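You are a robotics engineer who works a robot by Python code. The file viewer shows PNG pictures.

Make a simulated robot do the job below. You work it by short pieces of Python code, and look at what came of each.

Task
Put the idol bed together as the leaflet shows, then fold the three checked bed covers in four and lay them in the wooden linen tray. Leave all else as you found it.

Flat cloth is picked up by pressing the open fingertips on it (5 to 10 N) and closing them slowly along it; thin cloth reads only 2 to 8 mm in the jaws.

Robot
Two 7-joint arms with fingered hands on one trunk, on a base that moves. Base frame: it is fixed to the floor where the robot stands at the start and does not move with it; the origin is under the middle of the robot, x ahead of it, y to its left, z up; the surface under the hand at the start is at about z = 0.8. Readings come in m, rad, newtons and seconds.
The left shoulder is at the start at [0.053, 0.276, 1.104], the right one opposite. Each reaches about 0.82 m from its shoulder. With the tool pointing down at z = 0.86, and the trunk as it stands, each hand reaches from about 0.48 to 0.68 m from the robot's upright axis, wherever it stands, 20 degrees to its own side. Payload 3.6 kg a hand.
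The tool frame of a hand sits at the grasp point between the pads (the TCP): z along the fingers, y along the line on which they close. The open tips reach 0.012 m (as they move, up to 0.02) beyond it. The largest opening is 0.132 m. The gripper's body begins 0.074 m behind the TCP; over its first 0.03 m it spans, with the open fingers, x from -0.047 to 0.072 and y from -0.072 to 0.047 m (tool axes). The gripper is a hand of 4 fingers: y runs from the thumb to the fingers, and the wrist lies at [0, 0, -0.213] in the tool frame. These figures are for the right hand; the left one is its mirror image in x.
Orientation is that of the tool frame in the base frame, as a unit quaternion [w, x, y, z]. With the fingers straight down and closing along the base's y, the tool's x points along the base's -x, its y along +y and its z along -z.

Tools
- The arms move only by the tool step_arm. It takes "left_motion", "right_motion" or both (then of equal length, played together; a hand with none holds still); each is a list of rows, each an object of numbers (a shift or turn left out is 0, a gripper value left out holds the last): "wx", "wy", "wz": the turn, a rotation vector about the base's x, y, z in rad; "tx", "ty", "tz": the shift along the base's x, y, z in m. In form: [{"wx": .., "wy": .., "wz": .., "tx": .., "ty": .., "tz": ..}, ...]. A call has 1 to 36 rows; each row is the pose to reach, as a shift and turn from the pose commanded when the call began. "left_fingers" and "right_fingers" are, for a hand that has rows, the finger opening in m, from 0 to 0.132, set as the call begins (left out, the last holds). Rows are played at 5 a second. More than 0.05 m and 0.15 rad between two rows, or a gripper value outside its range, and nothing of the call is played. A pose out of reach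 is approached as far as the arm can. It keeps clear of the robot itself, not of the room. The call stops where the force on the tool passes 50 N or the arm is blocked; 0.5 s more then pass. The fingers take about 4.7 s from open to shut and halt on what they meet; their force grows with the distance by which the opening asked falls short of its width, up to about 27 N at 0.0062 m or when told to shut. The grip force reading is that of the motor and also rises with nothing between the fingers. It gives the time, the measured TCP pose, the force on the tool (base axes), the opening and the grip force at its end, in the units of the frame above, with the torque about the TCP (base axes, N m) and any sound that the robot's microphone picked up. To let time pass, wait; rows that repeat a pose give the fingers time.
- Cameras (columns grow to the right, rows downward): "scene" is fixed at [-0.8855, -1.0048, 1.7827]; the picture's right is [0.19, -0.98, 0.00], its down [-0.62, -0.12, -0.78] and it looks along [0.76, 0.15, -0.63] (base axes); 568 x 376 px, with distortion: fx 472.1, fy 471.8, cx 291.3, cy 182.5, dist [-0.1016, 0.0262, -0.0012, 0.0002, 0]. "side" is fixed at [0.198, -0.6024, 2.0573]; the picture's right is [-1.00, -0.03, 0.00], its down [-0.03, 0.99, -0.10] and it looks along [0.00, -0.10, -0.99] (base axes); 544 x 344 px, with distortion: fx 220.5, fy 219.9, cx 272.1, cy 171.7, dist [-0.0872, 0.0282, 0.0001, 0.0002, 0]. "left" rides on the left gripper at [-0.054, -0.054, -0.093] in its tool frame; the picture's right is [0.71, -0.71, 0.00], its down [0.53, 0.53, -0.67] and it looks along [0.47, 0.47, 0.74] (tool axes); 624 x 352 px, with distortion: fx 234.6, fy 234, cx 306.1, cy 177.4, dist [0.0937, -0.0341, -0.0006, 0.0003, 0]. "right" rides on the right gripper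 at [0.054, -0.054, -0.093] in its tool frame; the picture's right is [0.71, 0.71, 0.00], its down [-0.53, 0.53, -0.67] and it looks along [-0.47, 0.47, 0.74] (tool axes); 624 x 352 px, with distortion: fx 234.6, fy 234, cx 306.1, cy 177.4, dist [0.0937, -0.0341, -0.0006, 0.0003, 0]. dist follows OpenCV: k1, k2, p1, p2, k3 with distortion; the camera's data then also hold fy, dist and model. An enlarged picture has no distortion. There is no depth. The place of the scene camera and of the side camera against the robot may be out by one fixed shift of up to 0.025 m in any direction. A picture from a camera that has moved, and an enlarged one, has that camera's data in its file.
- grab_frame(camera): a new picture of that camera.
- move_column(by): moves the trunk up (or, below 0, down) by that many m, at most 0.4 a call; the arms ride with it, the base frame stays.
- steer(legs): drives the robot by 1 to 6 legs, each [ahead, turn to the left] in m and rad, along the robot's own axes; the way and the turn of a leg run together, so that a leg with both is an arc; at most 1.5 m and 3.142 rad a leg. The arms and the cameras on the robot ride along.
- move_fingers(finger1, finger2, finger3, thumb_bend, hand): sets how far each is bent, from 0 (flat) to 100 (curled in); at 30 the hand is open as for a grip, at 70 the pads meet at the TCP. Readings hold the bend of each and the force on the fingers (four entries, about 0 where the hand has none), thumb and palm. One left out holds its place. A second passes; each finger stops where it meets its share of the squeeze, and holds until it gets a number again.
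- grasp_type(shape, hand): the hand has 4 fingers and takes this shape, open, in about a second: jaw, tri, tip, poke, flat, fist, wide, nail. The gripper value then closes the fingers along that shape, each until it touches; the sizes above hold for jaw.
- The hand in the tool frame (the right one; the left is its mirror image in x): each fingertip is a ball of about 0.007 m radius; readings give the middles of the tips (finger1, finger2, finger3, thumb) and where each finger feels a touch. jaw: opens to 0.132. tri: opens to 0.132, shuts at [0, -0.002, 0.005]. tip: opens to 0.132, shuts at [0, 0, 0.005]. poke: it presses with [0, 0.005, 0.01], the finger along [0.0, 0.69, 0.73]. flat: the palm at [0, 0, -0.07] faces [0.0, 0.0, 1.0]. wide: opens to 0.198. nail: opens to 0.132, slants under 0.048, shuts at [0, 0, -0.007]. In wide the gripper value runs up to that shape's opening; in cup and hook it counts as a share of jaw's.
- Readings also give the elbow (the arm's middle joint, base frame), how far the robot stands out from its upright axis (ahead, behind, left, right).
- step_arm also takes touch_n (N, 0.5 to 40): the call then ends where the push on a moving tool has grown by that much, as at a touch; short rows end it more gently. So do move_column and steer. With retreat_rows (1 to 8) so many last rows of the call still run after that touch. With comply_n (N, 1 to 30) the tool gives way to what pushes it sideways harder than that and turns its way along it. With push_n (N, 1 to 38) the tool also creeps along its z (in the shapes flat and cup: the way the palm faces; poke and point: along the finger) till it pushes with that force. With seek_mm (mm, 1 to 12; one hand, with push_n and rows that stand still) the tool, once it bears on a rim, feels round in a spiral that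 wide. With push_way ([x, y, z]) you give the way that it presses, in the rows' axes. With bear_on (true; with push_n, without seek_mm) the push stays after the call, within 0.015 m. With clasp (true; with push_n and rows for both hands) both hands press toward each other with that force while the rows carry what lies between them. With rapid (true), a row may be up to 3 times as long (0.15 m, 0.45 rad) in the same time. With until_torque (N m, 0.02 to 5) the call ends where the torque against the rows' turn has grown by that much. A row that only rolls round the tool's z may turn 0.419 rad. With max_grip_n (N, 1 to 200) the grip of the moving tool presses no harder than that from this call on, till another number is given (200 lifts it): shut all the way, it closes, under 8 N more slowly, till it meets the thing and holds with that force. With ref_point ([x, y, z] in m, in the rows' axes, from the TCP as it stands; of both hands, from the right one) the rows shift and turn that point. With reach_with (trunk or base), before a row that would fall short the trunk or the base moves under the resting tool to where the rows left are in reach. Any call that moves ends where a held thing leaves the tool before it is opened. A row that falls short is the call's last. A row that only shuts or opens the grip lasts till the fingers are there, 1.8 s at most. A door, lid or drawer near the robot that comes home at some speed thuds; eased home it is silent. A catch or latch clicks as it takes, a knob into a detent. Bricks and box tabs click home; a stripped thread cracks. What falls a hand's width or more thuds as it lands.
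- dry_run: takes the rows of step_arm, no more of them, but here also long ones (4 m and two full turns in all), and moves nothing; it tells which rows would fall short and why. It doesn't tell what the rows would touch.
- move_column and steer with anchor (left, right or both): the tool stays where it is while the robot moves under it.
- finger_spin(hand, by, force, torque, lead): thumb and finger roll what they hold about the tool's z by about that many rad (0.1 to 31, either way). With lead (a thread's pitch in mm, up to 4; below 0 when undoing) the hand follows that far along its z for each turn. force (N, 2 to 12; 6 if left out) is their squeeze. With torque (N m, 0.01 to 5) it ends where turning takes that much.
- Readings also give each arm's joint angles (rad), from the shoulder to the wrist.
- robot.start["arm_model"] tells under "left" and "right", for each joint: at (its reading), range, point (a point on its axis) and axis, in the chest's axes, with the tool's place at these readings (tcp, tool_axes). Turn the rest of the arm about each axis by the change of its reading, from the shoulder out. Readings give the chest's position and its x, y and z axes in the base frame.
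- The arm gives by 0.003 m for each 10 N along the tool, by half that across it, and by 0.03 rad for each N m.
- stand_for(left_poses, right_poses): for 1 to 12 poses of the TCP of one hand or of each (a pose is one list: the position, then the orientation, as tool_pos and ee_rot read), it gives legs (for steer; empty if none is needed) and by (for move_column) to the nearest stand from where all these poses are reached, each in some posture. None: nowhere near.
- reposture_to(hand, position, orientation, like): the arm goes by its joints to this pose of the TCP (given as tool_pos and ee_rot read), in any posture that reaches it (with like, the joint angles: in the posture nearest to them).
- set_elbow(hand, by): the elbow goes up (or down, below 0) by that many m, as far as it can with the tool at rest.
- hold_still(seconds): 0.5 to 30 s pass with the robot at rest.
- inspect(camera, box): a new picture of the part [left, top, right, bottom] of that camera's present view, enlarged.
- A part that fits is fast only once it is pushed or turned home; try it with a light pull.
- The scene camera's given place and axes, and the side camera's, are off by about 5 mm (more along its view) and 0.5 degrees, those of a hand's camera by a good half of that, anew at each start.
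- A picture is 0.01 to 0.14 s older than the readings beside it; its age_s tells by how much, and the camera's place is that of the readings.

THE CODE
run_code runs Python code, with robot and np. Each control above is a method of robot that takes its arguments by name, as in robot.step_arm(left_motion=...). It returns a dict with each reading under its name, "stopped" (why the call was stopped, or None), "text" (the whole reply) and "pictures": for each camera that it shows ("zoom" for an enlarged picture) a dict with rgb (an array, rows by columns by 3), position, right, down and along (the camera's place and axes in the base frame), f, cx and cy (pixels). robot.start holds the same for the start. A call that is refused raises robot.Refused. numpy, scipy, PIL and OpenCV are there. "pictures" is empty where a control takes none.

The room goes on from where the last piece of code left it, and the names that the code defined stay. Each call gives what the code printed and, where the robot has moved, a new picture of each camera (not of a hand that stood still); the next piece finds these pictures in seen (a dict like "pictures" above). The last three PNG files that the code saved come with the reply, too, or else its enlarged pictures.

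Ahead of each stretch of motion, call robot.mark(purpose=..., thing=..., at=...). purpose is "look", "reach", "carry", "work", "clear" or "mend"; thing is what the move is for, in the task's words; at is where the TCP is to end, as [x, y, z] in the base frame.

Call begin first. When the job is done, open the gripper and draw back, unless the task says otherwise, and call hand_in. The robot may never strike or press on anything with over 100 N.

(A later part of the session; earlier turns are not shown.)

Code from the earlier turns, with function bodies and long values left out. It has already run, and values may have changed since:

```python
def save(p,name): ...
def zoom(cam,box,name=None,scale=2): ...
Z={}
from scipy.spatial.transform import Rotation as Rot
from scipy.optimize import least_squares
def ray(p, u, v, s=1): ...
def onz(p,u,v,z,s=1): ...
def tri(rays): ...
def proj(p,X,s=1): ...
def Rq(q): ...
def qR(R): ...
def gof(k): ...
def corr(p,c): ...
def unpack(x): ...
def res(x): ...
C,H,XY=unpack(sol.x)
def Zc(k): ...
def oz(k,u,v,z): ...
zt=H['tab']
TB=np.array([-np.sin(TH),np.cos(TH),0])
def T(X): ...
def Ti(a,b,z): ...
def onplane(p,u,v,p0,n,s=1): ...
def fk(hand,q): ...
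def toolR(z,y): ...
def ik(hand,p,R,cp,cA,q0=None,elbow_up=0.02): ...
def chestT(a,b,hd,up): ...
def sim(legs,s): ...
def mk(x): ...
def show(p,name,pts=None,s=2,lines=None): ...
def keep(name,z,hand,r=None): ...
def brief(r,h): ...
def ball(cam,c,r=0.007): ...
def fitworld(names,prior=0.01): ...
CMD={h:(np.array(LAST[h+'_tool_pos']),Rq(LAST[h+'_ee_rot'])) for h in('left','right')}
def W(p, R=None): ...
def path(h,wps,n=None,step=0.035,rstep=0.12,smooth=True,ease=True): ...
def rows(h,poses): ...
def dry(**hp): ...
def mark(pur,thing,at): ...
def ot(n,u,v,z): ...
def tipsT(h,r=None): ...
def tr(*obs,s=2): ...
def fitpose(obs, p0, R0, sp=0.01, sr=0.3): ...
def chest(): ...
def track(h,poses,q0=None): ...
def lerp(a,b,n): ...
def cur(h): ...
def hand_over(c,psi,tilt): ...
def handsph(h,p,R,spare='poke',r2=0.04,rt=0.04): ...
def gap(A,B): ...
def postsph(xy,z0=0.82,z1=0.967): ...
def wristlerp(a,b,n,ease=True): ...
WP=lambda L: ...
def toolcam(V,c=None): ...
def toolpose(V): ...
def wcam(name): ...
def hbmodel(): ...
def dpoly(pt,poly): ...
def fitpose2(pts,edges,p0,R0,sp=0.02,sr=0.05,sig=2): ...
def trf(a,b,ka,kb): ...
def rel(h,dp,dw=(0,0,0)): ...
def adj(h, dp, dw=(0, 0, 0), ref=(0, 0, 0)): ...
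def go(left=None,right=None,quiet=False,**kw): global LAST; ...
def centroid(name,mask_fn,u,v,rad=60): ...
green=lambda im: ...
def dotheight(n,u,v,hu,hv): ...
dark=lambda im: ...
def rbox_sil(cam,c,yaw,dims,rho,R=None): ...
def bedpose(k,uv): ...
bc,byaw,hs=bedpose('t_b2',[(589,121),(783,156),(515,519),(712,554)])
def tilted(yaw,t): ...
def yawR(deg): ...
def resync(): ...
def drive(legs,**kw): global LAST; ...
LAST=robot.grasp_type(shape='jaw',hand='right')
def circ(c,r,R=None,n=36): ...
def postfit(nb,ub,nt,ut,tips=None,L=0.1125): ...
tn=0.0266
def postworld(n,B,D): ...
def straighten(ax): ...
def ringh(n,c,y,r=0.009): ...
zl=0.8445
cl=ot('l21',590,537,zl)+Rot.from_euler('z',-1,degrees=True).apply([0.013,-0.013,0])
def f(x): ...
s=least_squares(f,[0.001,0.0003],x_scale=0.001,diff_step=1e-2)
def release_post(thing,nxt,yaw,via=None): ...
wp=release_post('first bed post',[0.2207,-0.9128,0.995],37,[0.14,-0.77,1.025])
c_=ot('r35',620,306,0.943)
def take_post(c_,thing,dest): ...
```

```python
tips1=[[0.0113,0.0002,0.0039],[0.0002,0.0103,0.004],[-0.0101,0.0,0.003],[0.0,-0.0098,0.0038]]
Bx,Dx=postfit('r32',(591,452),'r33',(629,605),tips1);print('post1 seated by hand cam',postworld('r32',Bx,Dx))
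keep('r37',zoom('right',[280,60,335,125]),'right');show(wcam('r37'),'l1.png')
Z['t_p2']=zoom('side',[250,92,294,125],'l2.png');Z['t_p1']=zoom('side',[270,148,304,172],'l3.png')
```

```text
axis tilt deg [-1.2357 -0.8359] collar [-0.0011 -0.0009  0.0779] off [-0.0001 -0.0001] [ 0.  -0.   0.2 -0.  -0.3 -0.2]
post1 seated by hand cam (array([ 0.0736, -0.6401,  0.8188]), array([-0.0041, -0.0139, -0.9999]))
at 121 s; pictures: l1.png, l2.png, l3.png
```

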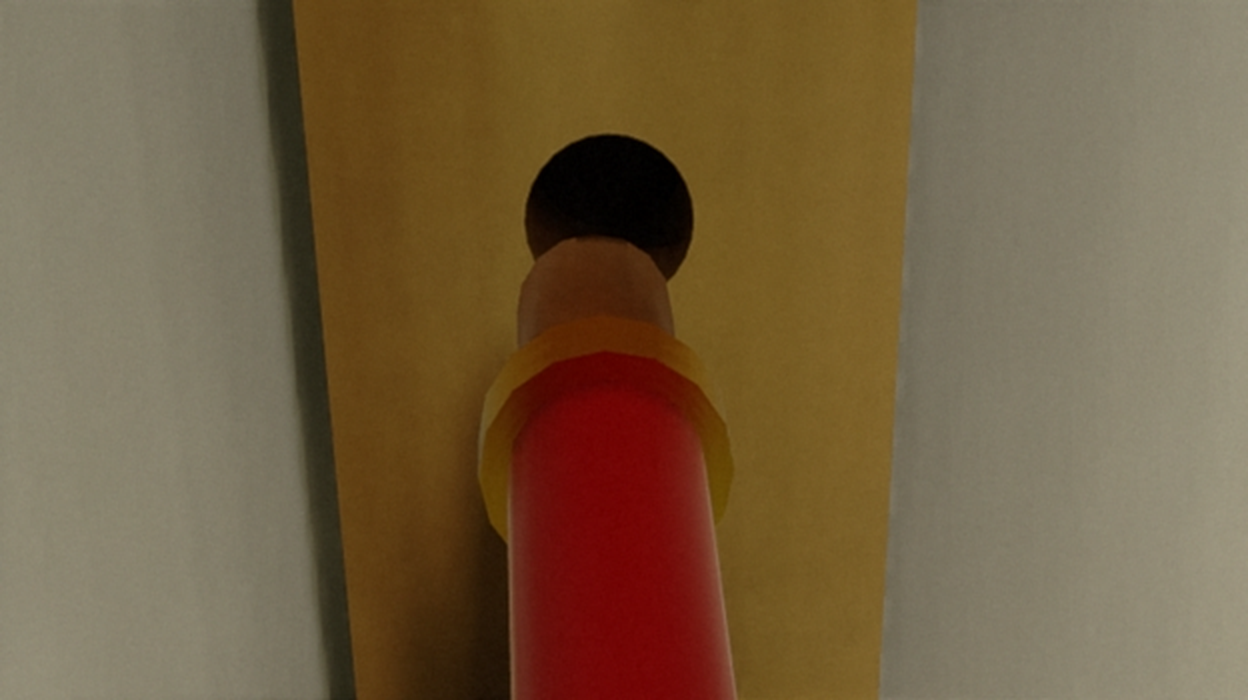

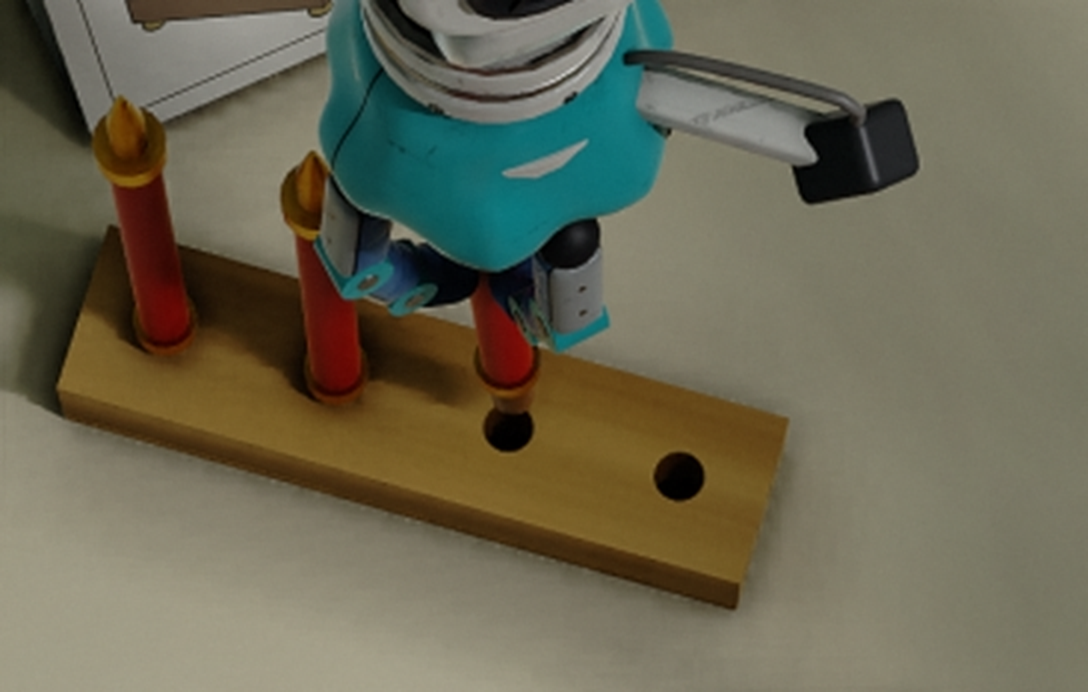

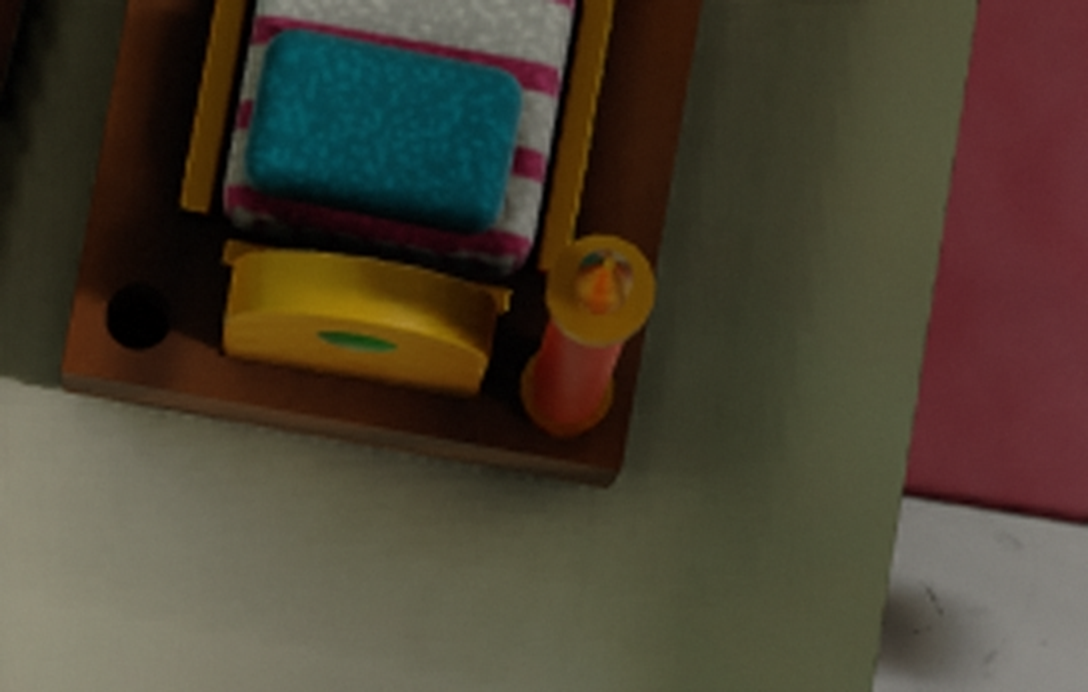

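```python
a=T(oz('t_p1',600,291,H['bed']+0.117));b=T(oz('t_p1',567,388,H['bed']+0.006));print('post1 top-bottom',(a-b)/0.111,b)
for nm,ub,ut in(('p3',(336,371),(313,197)),('p4',(165,320),(130,140))):
    a=T(oz('t_p2',*ut,zt+0.1447));b=T(oz('t_p2',*ub,zt+0.0336));print(nm,(a-b)/0.111)
B2,D2=postfit('r37',(606,472),'r36',(643,609));E,ax=postworld('r37',B2,D2);print(E,ax,'hole',ot('r37',609,217,0.819))
# side camera: a-lean of the held post, b taken from the hand camera
cb=E-ax*tn;bz=cb[2]-0.004;bb=T(oz('t_p2',507,367,bz));print(bb)
for hgt in(0.06,):
    tt=T(onplane(Zc('t_p2'),497,275,Ti(0,bb[1]-ax[1]*hgt,0),TB,2));print(tt,(tt-bb)/(tt-bb)[2])
print('tenon px',ot('r37',595,314,E[2]))
```

```text
post1 top-bottom [0.0213 0.0019 1.    ] [ 0.0712 -0.6402  0.8435]
p3 [ 0.0107 -0.0118  1.0009]
p4 [ 0.0013 -0.0166  1.0009]
axis tilt deg [-0.9129 -2.0731] collar [-0.0009 -0.0004  0.0791] off [-0.0002 -0.0002] [ 0.1 -0.   0.4 -0.  -0.5 -0.4]
[ 0.2205 -0.9135  0.8446] [-0.0196 -0.0304 -0.9993] hole [ 0.2222 -0.9124  0.819 ]
[ 0.2152 -0.911   0.8672]
[ 0.2171 -0.9092  0.9317] [0.0289 0.0282 1.    ]
tenon px [ 0.2203 -0.9133  0.8446]
at 121 s; pictures: none, as the robot has not moved
```

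```python
def upright(yaw,D):
    R=yawR(yaw);rad=R.apply([-.707,.707,0]);bias=0.007*rad+0.007*np.array([1,0,0])
    want=np.array([bias[0],bias[1],-1.]);want/=np.linalg.norm(want);ax=R.apply(D)
    return Rot.from_rotvec(np.cross(ax,want))*R
Rn=upright(-25,D2);hov=np.array([0.1575,-0.641,0.840+0.005])-Rn.apply(B2+D2*tn)
pa=path('right',[W([0.215,-0.89,0.975]),W([0.195,-0.76,0.985],upright(0,D2)),W(hov+[0.004,-0.012,0.02],Rn),W(hov)],step=0.025);d=dry(right=pa)
r=go(right=pa)
keep('r38',zoom('right',[280,62,335,112]),'right');show(wcam('r38'),'l1.png')
keep('r39',zoom('right',[215,50,405,250]),'right');show(wcam('r39'),'l2.png')
keep('l22',zoom('left',[400,120,600,260]),'left');show(wcam('l22'),'l3.png')
```

```text
every row is in reach
right fingertips at the last pose, as now bent (base frame): [[0.21, -0.791, 0.947], [0.216, -0.807, 0.946], [0.199, -0.808, 0.947], [0.199, -0.796, 0.946]]
t 123.9 stopped None right T [ 0.1528 -0.6401  0.9499] F [-0.3, 0.0, -0.4] Tq [0.0, -0.06, 0.01] open 0.0097 grip 24.5 jaw bend [69.0, 67.0, 69.0, 68.0] ff [22.4, 25.0, 22.0, 0.0, 20.9, 0.1] 
 tips [[0.0099, 0.0007, 0.0042], [-0.0004, 0.0123, 0.0043], [-0.009, -0.0001, 0.0047], [0.0002, -0.0074, 0.0041]] 
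 q [2.019, 0.866, -1.712, 1.939, 1.918, -1.23, 1.801] elbow [ 0.0548 -0.9006  1.2499]
 err [-0.0013 -0.0005 -0.0007] 0.0054
at 124 s; pictures: scene, right, side, l1.png, l2.png, l3.png
```

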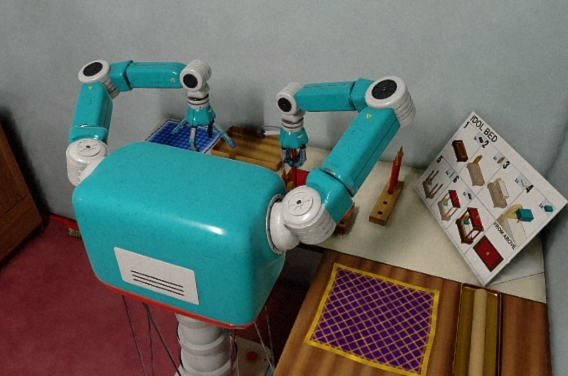

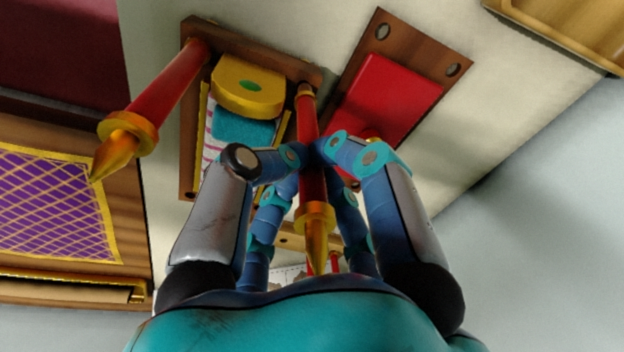

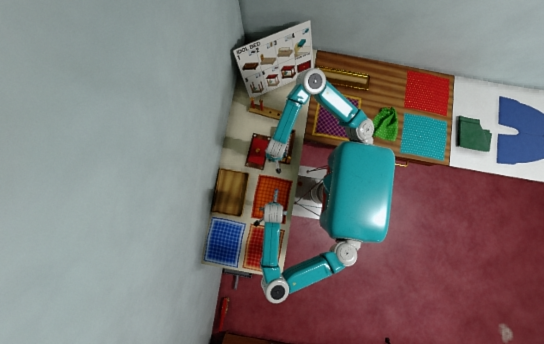

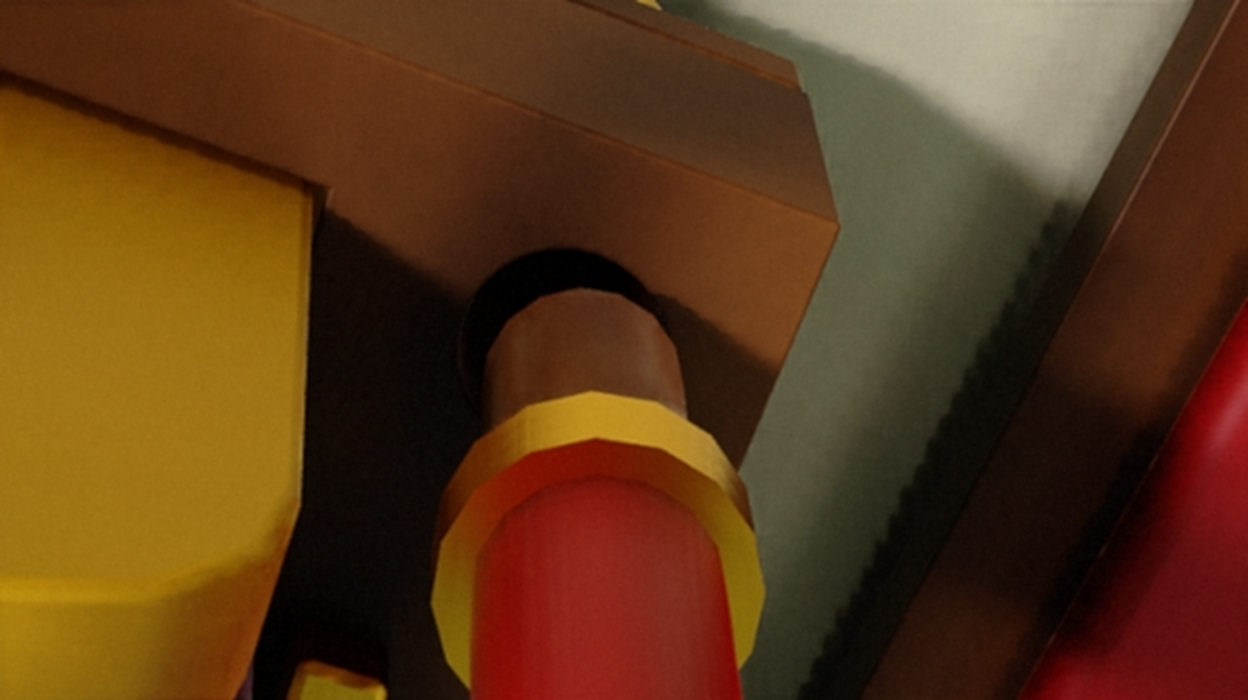

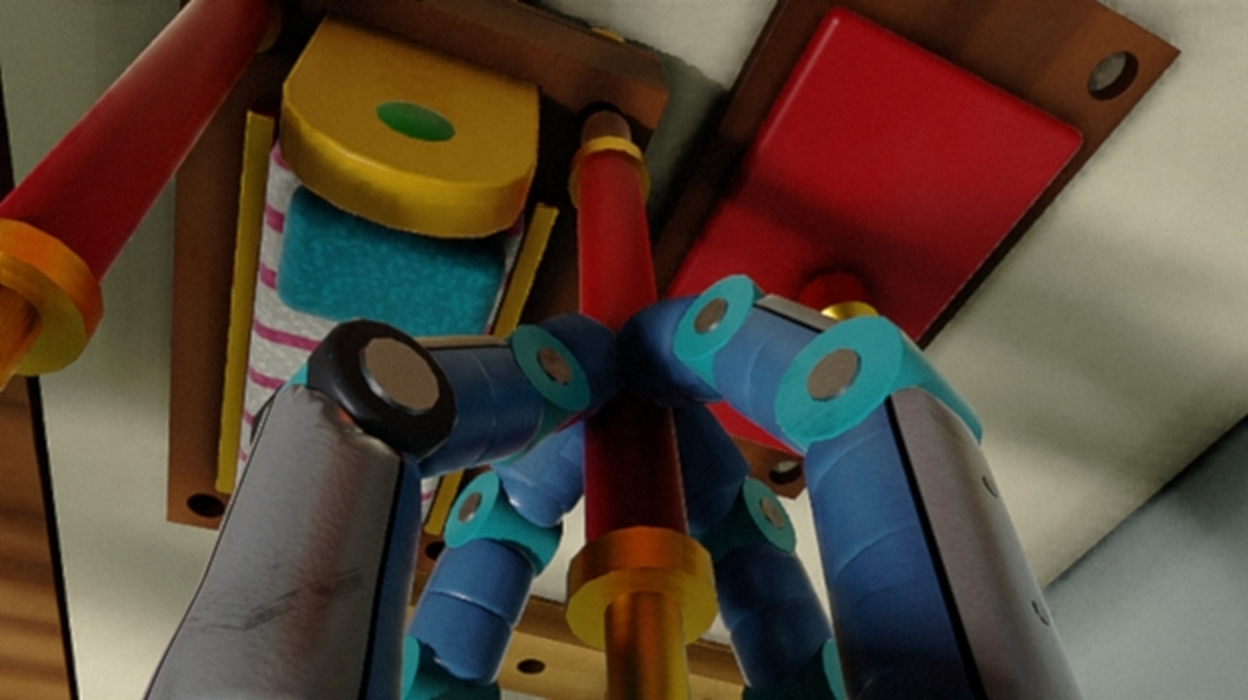

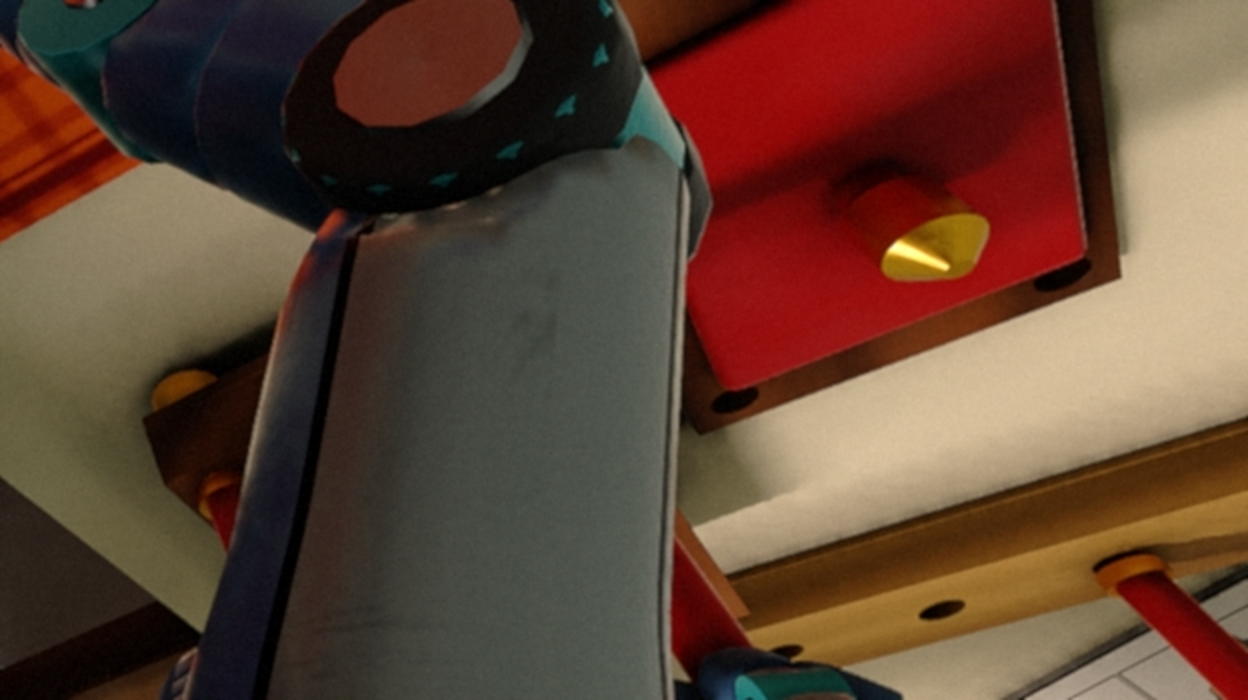

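```python
def align(n,hole,ten,B,D,zb=0.8395):
    E,ax=postworld(n,B,D);Hh=ot(n,*hole,zb);Ep=ot(n,*ten,E[2]);dp=Hh-Ep;print('hole',Hh,'end',Ep,'dp',dp,'axis',ax);return dp
B2,D2=postfit('r38',(598,600),'r39',(642,608))
dp=align('r38',(568,356),(584.5,389.5),B2,D2)
def enter(dp,thing):
    mark('work',thing+' into its hole',CMD['right'][0]+[0,0,-0.027])
    pth=[adj('right',[dp[0],dp[1],-0.001]),adj('right',[dp[0],dp[1],-0.002])]+[adj('right',[dp[0],dp[1],-0.002-0.0025*k]) for k in range(1,8)]
    return go(right=pth,touch_n=4)
r=enter(dp,'second bed post')
keep('r40',zoom('right',[280,62,335,112]),'right');show(wcam('r40'),'l1.png')
```

```text
axis tilt deg [-1.2678 -1.7262] collar [-0.0014 -0.      0.079 ] off [-0.0002 -0.0002] [ 0.1 -0.   0.5 -0.  -0.6 -0.5]
hole [ 0.1562 -0.6419  0.8395] end [ 0.1569 -0.6416  0.8442] dp [-0.0008 -0.0002 -0.0047] axis [ 0.013  -0.0178 -0.9998]
t 125.6 stopped stopped in row 6 (right hand): the force on the tool changed by as much as was asked; the commanded pose now lies on the row's line, as far along as the tool got right T [ 0.1525 -0.6401  0.9428] F [-0.2, 0.1, -3.4] Tq [-0.01, -0.01, 0.0] open 0.0097 grip 26.1 jaw bend [69.0, 67.0, 69.0, 68.0] ff [23.3, 26.4, 22.9, 0.0, 21.0, 0.1] 
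 tips [[0.0099, 0.0007, 0.0042], [-0.0004, 0.0123, 0.0043], [-0.009, -0.0001, 0.0047], [0.0002, -0.0074, 0.0041]] 
 q [2.007, 0.862, -1.716, 1.944, 1.902, -1.22, 1.806] elbow [ 0.0567 -0.9004  1.2458]
 err [-0.0008 -0.0003  0.0117] 0.0054
["stopped in row 6 (right hand): the force on the tool changed by as much as was asked; the commanded pose now lies on the row's line, as far along as the tool got"]
at 126 s; pictures: scene, right, side, l1.png
```

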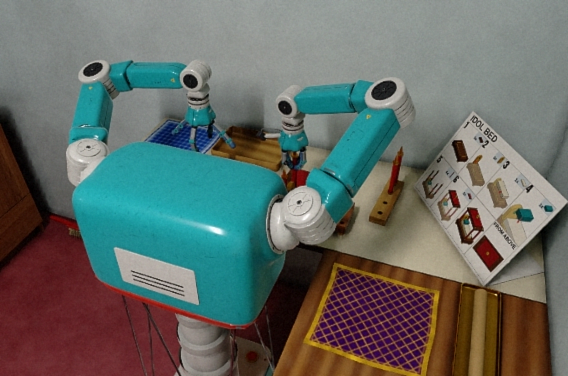

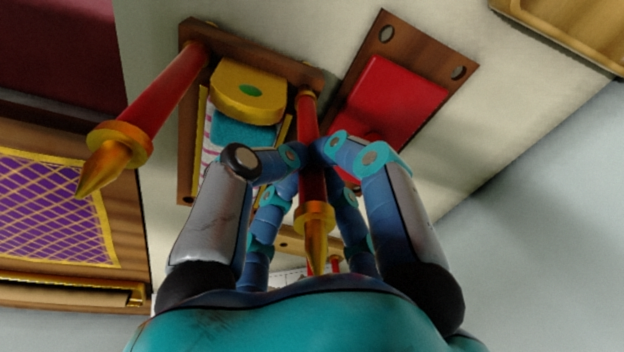

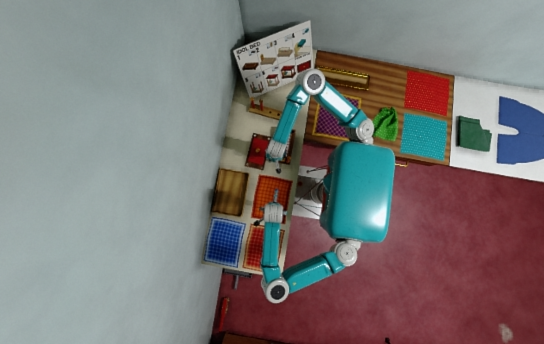

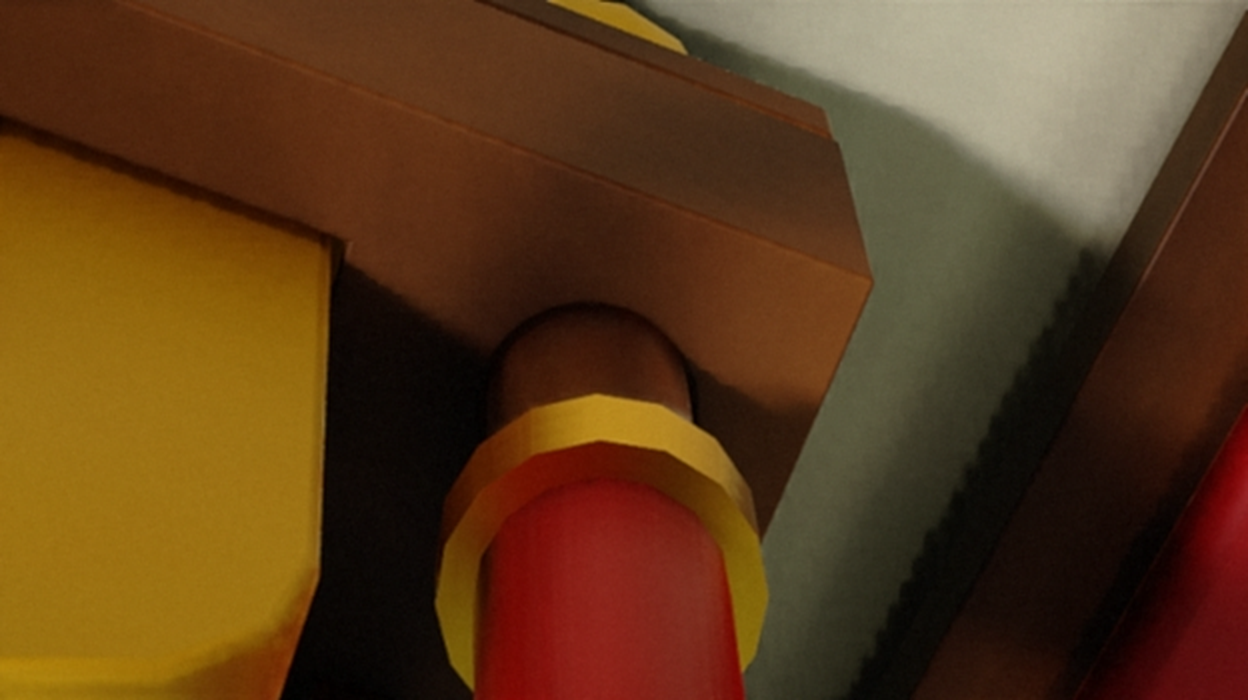

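```python
def press(depth):
    n=int(round(depth/0.003));r=go(right=[adj('right',[0,0,-depth*k/n]) for k in range(1,n+1)],touch_n=28);return r
r=press(0.029)
keep('r41',zoom('right',[280,72,335,122]),'right');show(wcam('r41'),'l1.png')
def pull():
    z=LAST['right_tool_pos'][2]-CMD['right'][0][2]+0.0035
    return go(right=[adj('right',[0,0,z*u]) for u in(0.35,0.7,0.9,1,1,1)])
if r['right_force'][2]>12:
    r=pull();keep('r42',zoom('right',[280,72,335,122]),'right');show(wcam('r42'),'l2.png')
```

```text
t 128.1 stopped None right T [ 0.153  -0.6381  0.9239] F [-1.2, 0.1, 17.1] Tq [-0.06, -0.07, 0.01] open 0.0104 grip 27.1 jaw bend [69.0, 67.0, 69.0, 68.0] ff [26.1, 29.1, 27.2, 0.1, 26.4, 0.0] 
 tips [[0.0092, -0.0009, 0.0039], [-0.0004, 0.0123, 0.0043], [-0.009, -0.0001, 0.0047], [0.0, -0.0071, 0.003]] 
 q [1.972, 0.846, -1.731, 1.957, 1.848, -1.183, 1.836] elbow [ 0.0627 -0.8985  1.2361]
 err [0.0005 0.002  0.0101] 0.0137
t 129.4 stopped None right T [ 0.1527 -0.6399  0.9274] F [-0.4, -0.2, -4.1] Tq [-0.01, -0.06, 0.0] open 0.0108 grip 27.2 jaw bend [69.0, 67.0, 69.0, 68.0] ff [25.2, 27.2, 25.7, 0.0, 24.0, 0.1] 
 tips [[0.0092, -0.0009, 0.0039], [0.0003, 0.0149, 0.0032], [-0.009, -0.0001, 0.0047], [0.0, -0.0071, 0.003]] 
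 q [1.977, 0.852, -1.724, 1.953, 1.864, -1.199, 1.827] elbow [ 0.0608 -0.8996  1.237 ]
 err [0.0002 0.0002 0.    ] 0.0047
at 129 s; pictures: scene, right, side, l1.png, l2.png
```

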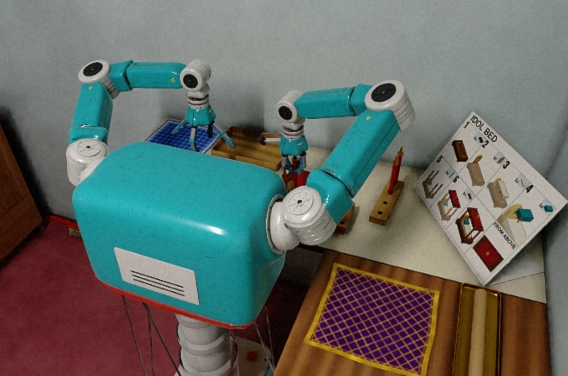

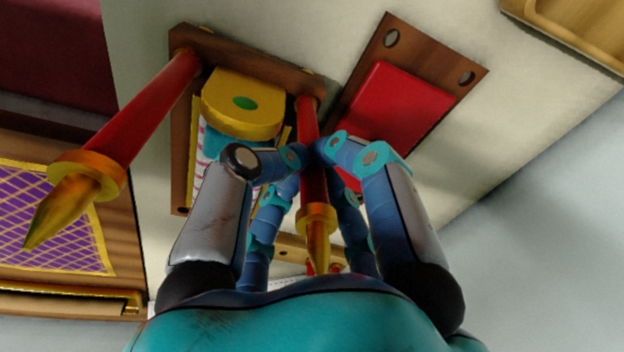

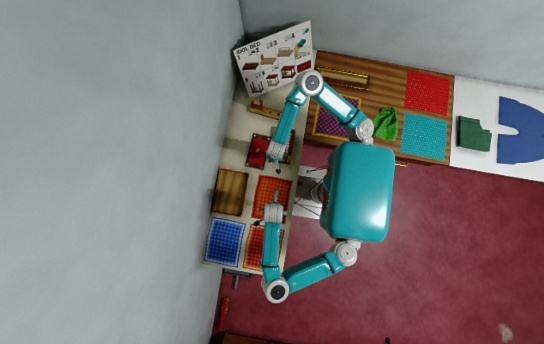

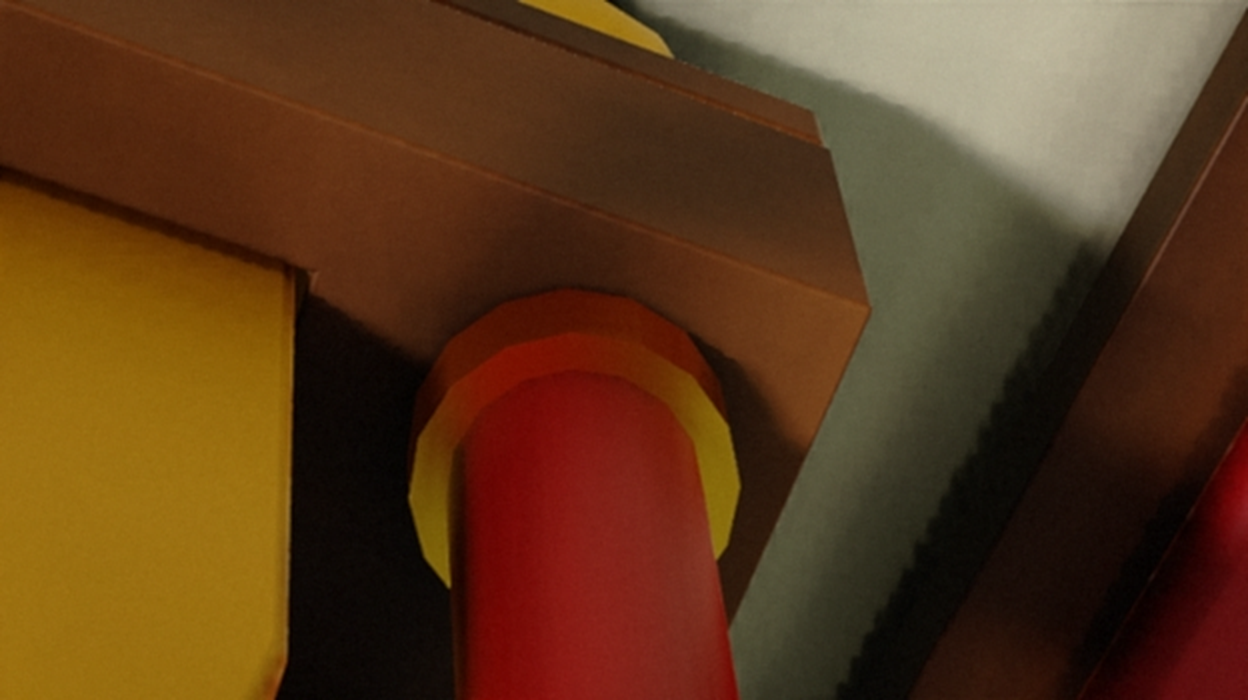

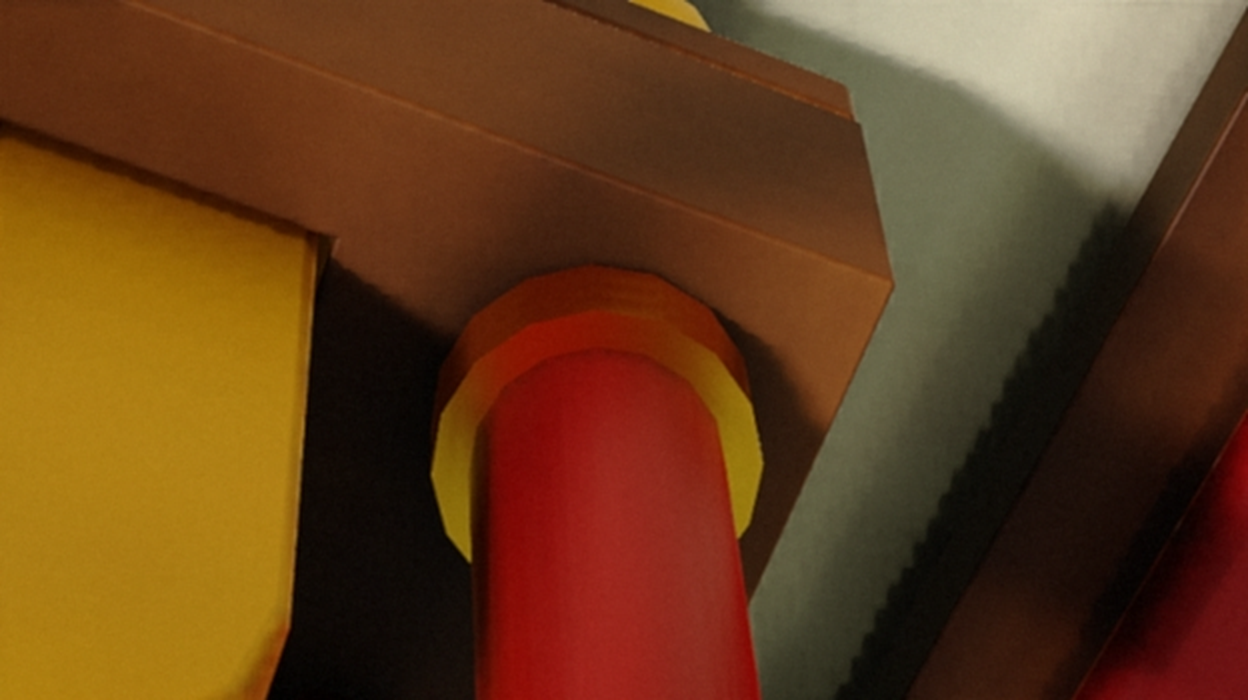

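```python
zb=0.840
h=ot('r40',591,409,zb)-ot('r40',873,282,zb);print(h)
c=ot('r41',871,308,zb)+h;print('gap',ringh('r41',c,288),ringh('r41',c,332))
wp=release_post('second bed post',[0.2705,-0.919,0.995],37,[0.21,-0.77,1.015])
mark('reach','third bed post',Ti(0.2705,-0.919,0.912))
r=go(right=path('right',wp,step=0.035))
keep('r43',zoom('right',[255,60,365,200]),'right');show(wcam('r43'),'l1.png')
Z['t_b9']=zoom('side',[258,140,304,172],'l2.png')
```

```text
[-0.0128 -0.0123  0.    ]
gap 0.0007321073004355879 0.006122995842431786
open 0.0358 [0.1, 0.0, 0.1, 0.1, 0.0, 0.0] [-0.1, 0.0, -0.3]
t 135.3 stopped None right T [ 0.2709 -0.9189  0.9958] F [0.0, 0.3, -0.2] Tq [-0.05, 0.0, 0.0] open 0.0356 grip 0.0 jaw bend [60.0, 59.0, 59.0, 59.0] ff [0.1, 0.0, 0.1, 0.0, 0.0, 0.0] 
 tips [[0.0237, -0.0001, 0.0056], [0.0006, 0.0231, 0.0051], [-0.0239, -0.0004, 0.005], [0.0, -0.0256, 0.0059]] 
 q [1.78, 1.267, -1.6, 1.374, 1.909, -1.56, -0.202] elbow [-0.0025 -1.0176  1.205 ]
 err [0.0004 0.0001 0.0008] 0.003
at 135 s; pictures: scene, right, side, l1.png, l2.png
```

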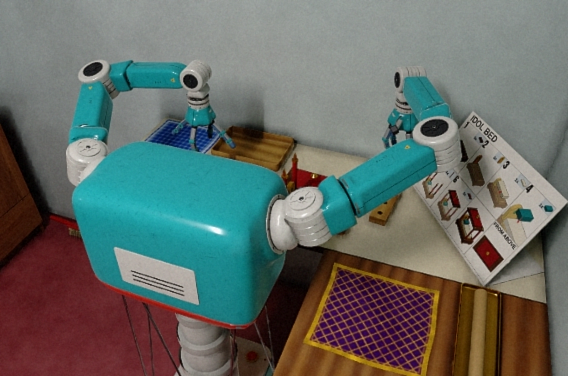

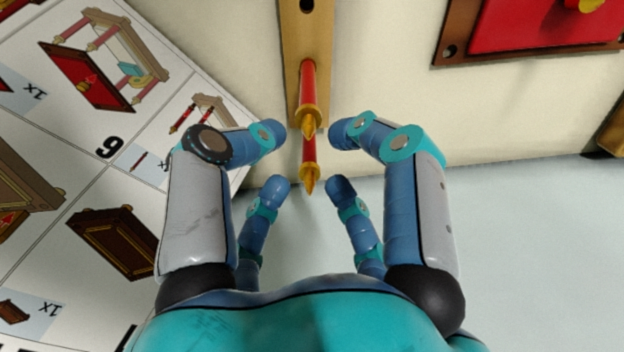

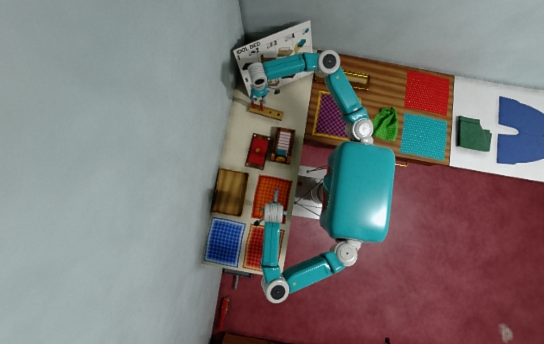

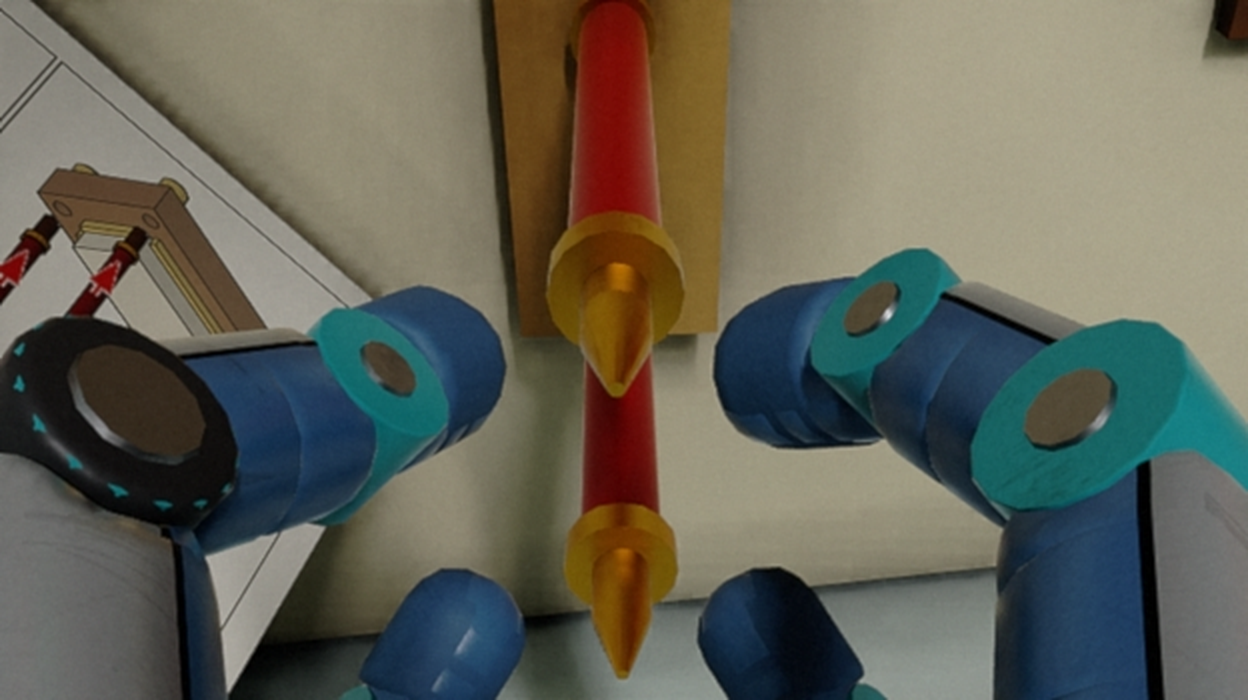

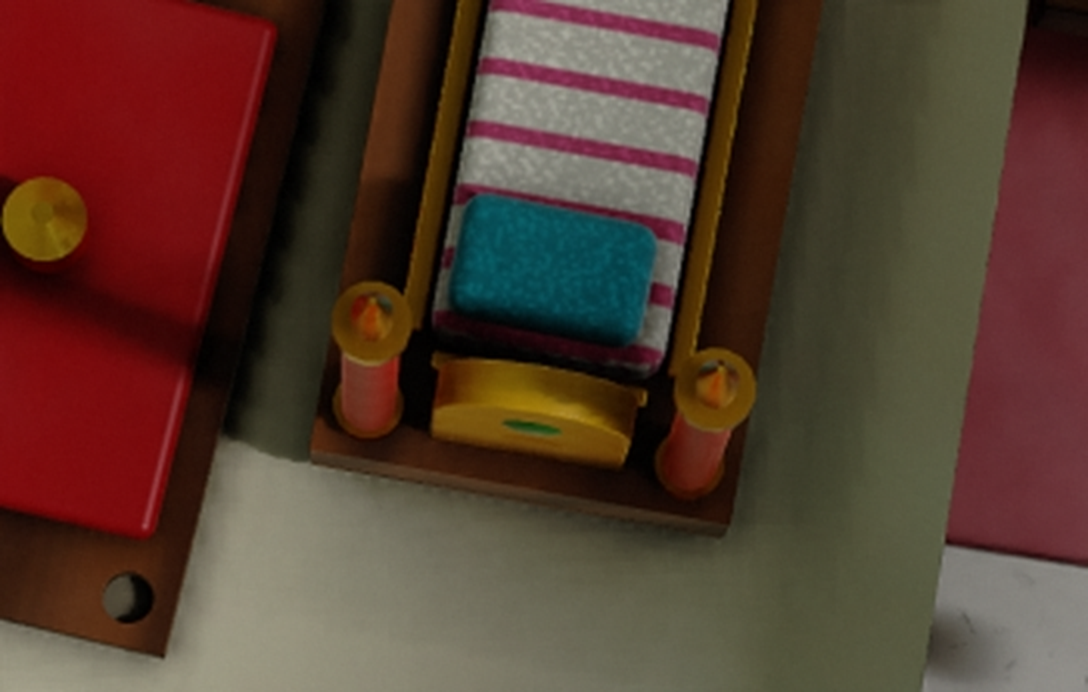

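```python
for nm,ut,ub in(('HW',(372,321),(368,402)),('HN',(715,389),(690,464))):
    a=T(oz('t_b9',*ut,H['bed']+0.117));b=T(oz('t_b9',*ub,H['bed']+0.006));print(nm,(a-b)/0.111,a,b)
c_=ot('r43',615,292,0.943);print(c_)
take_post(c_,'third bed post',[0.071,-0.815])
keep('r44',zoom('right',[215,50,405,250]),'right');show(wcam('r44'),'l1.png')
keep('r45',zoom('right',[280,60,335,125]),'right');show(wcam('r45'),'l2.png')
```

```text
HW [-0.0019 -0.0068  1.    ] [ 0.1554 -0.6433  0.9545] [ 0.1556 -0.6426  0.8435]
HN [ 0.0213 -0.0031  1.    ] [ 0.0738 -0.6406  0.9545] [ 0.0715 -0.6402  0.8435]
[ 0.2701 -0.9179  0.943 ]
grip 0.0103 [17.5, 17.7, 16.1, 0.0, 17.8, 0.0] [-0.1, 0.1, -0.1] [[0.0105, -0.0005, 0.0041], [0.0003, 0.0103, 0.0048], [-0.0108, -0.0002, 0.0037], [-0.0006, -0.0106, 0.0044]]
lift [0.1, 0.3, -0.4] None
at 140 s; pictures: scene, right, side, l1.png, l2.png
```

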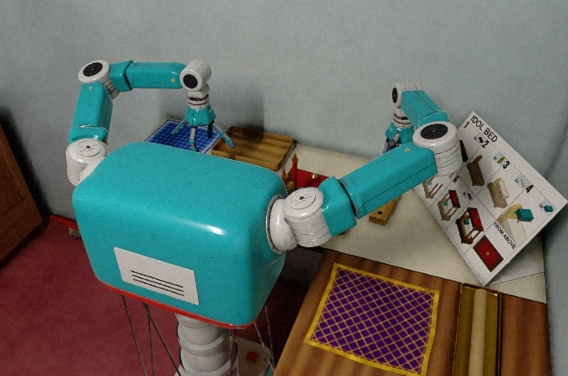

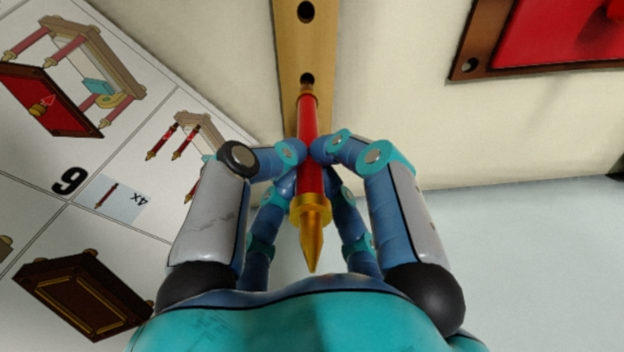

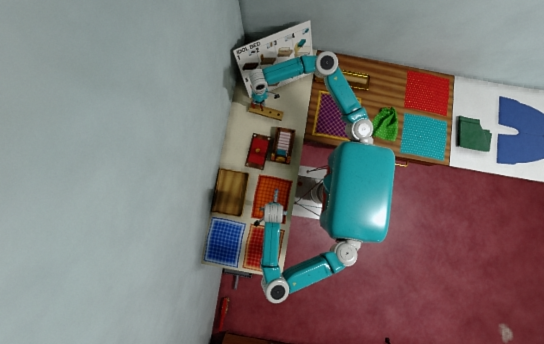

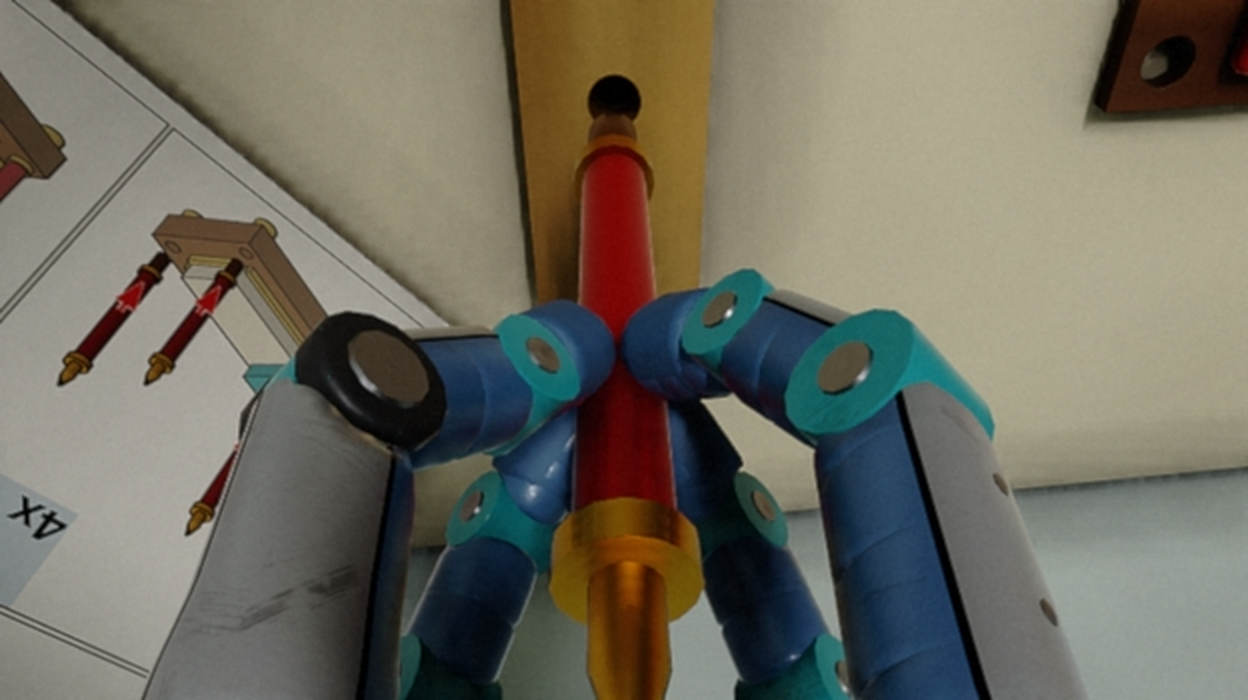

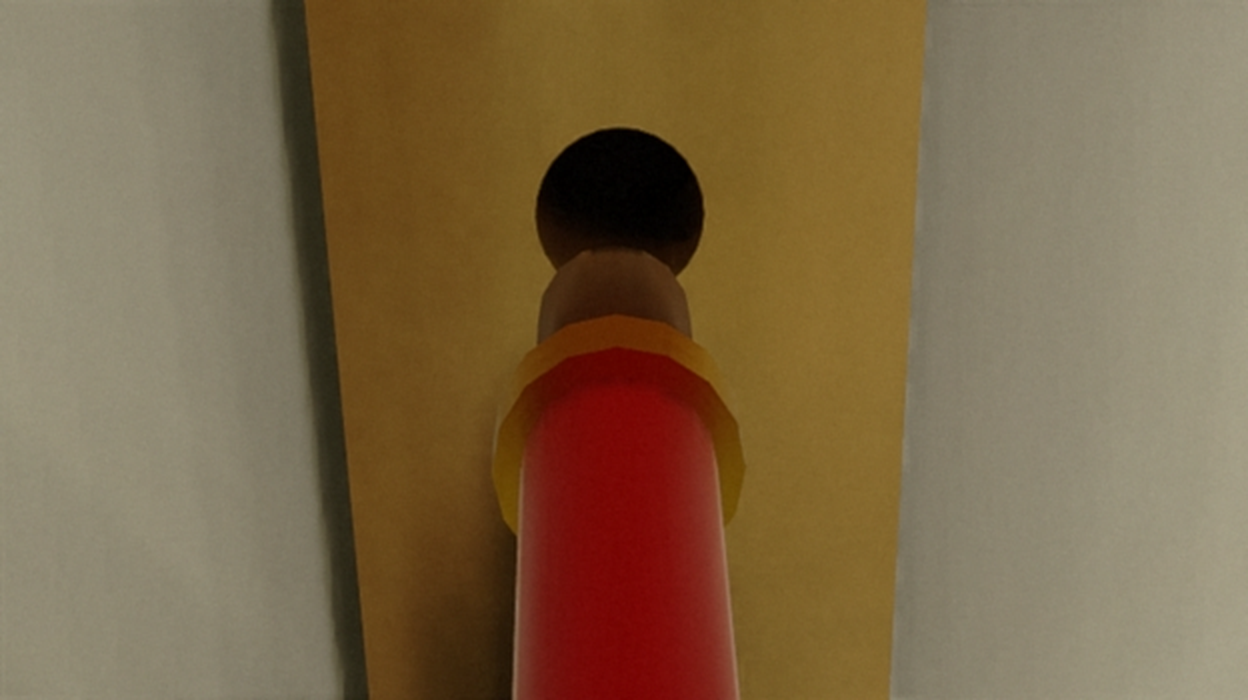

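```python
B3,D3=postfit('r45',(619,468),'r44',(628,581))
Rn=upright(37,D3);hov=np.array([0.0695,-0.8145,0.840+0.005])-Rn.apply(B3+D3*tn)
pa=path('right',[W([0.22,-0.895,0.968]),W([0.12,-0.845,0.975],Rn),W(hov+[0.004,-0.003,0.014],Rn),W(hov)],step=0.025);d=dry(right=pa)
r=go(right=pa)
keep('r46',zoom('right',[280,62,335,112]),'right');show(wcam('r46'),'l1.png')
keep('r47',zoom('right',[215,50,405,250]),'right');show(wcam('r47'),'l2.png')
```

```text
axis tilt deg [-0.9466  0.2377] collar [-0.0009  0.0008  0.0814] off [0.0005 0.0005] [-0.3  0.  -1.1  0.   1.3  1.3]
every row is in reach
right fingertips at the last pose, as now bent (base frame): [[0.091, -0.951, 0.95], [0.105, -0.956, 0.949], [0.101, -0.97, 0.95], [0.087, -0.966, 0.949]]
t 142.8 stopped None right T [ 0.0675 -0.8144  0.9542] F [0.0, 0.3, 0.1] Tq [-0.04, -0.02, 0.01] open 0.0101 grip 18.2 jaw bend [68.0, 68.0, 69.0, 67.0] ff [17.3, 17.5, 15.7, 0.1, 17.6, 0.0] 
 tips [[0.0105, -0.0005, 0.0041], [0.0003, 0.0103, 0.0048], [-0.0108, -0.0002, 0.0037], [-0.0004, -0.0104, 0.0049]] 
 q [1.841, 1.543, -1.595, 2.37, 1.878, -1.368, 0.501] elbow [-0.075  -1.0631  1.2172]
 err [-0.0004  0.0006  0.0012] 0.0061
at 143 s; pictures: scene, right, side, l1.png, l2.png
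```

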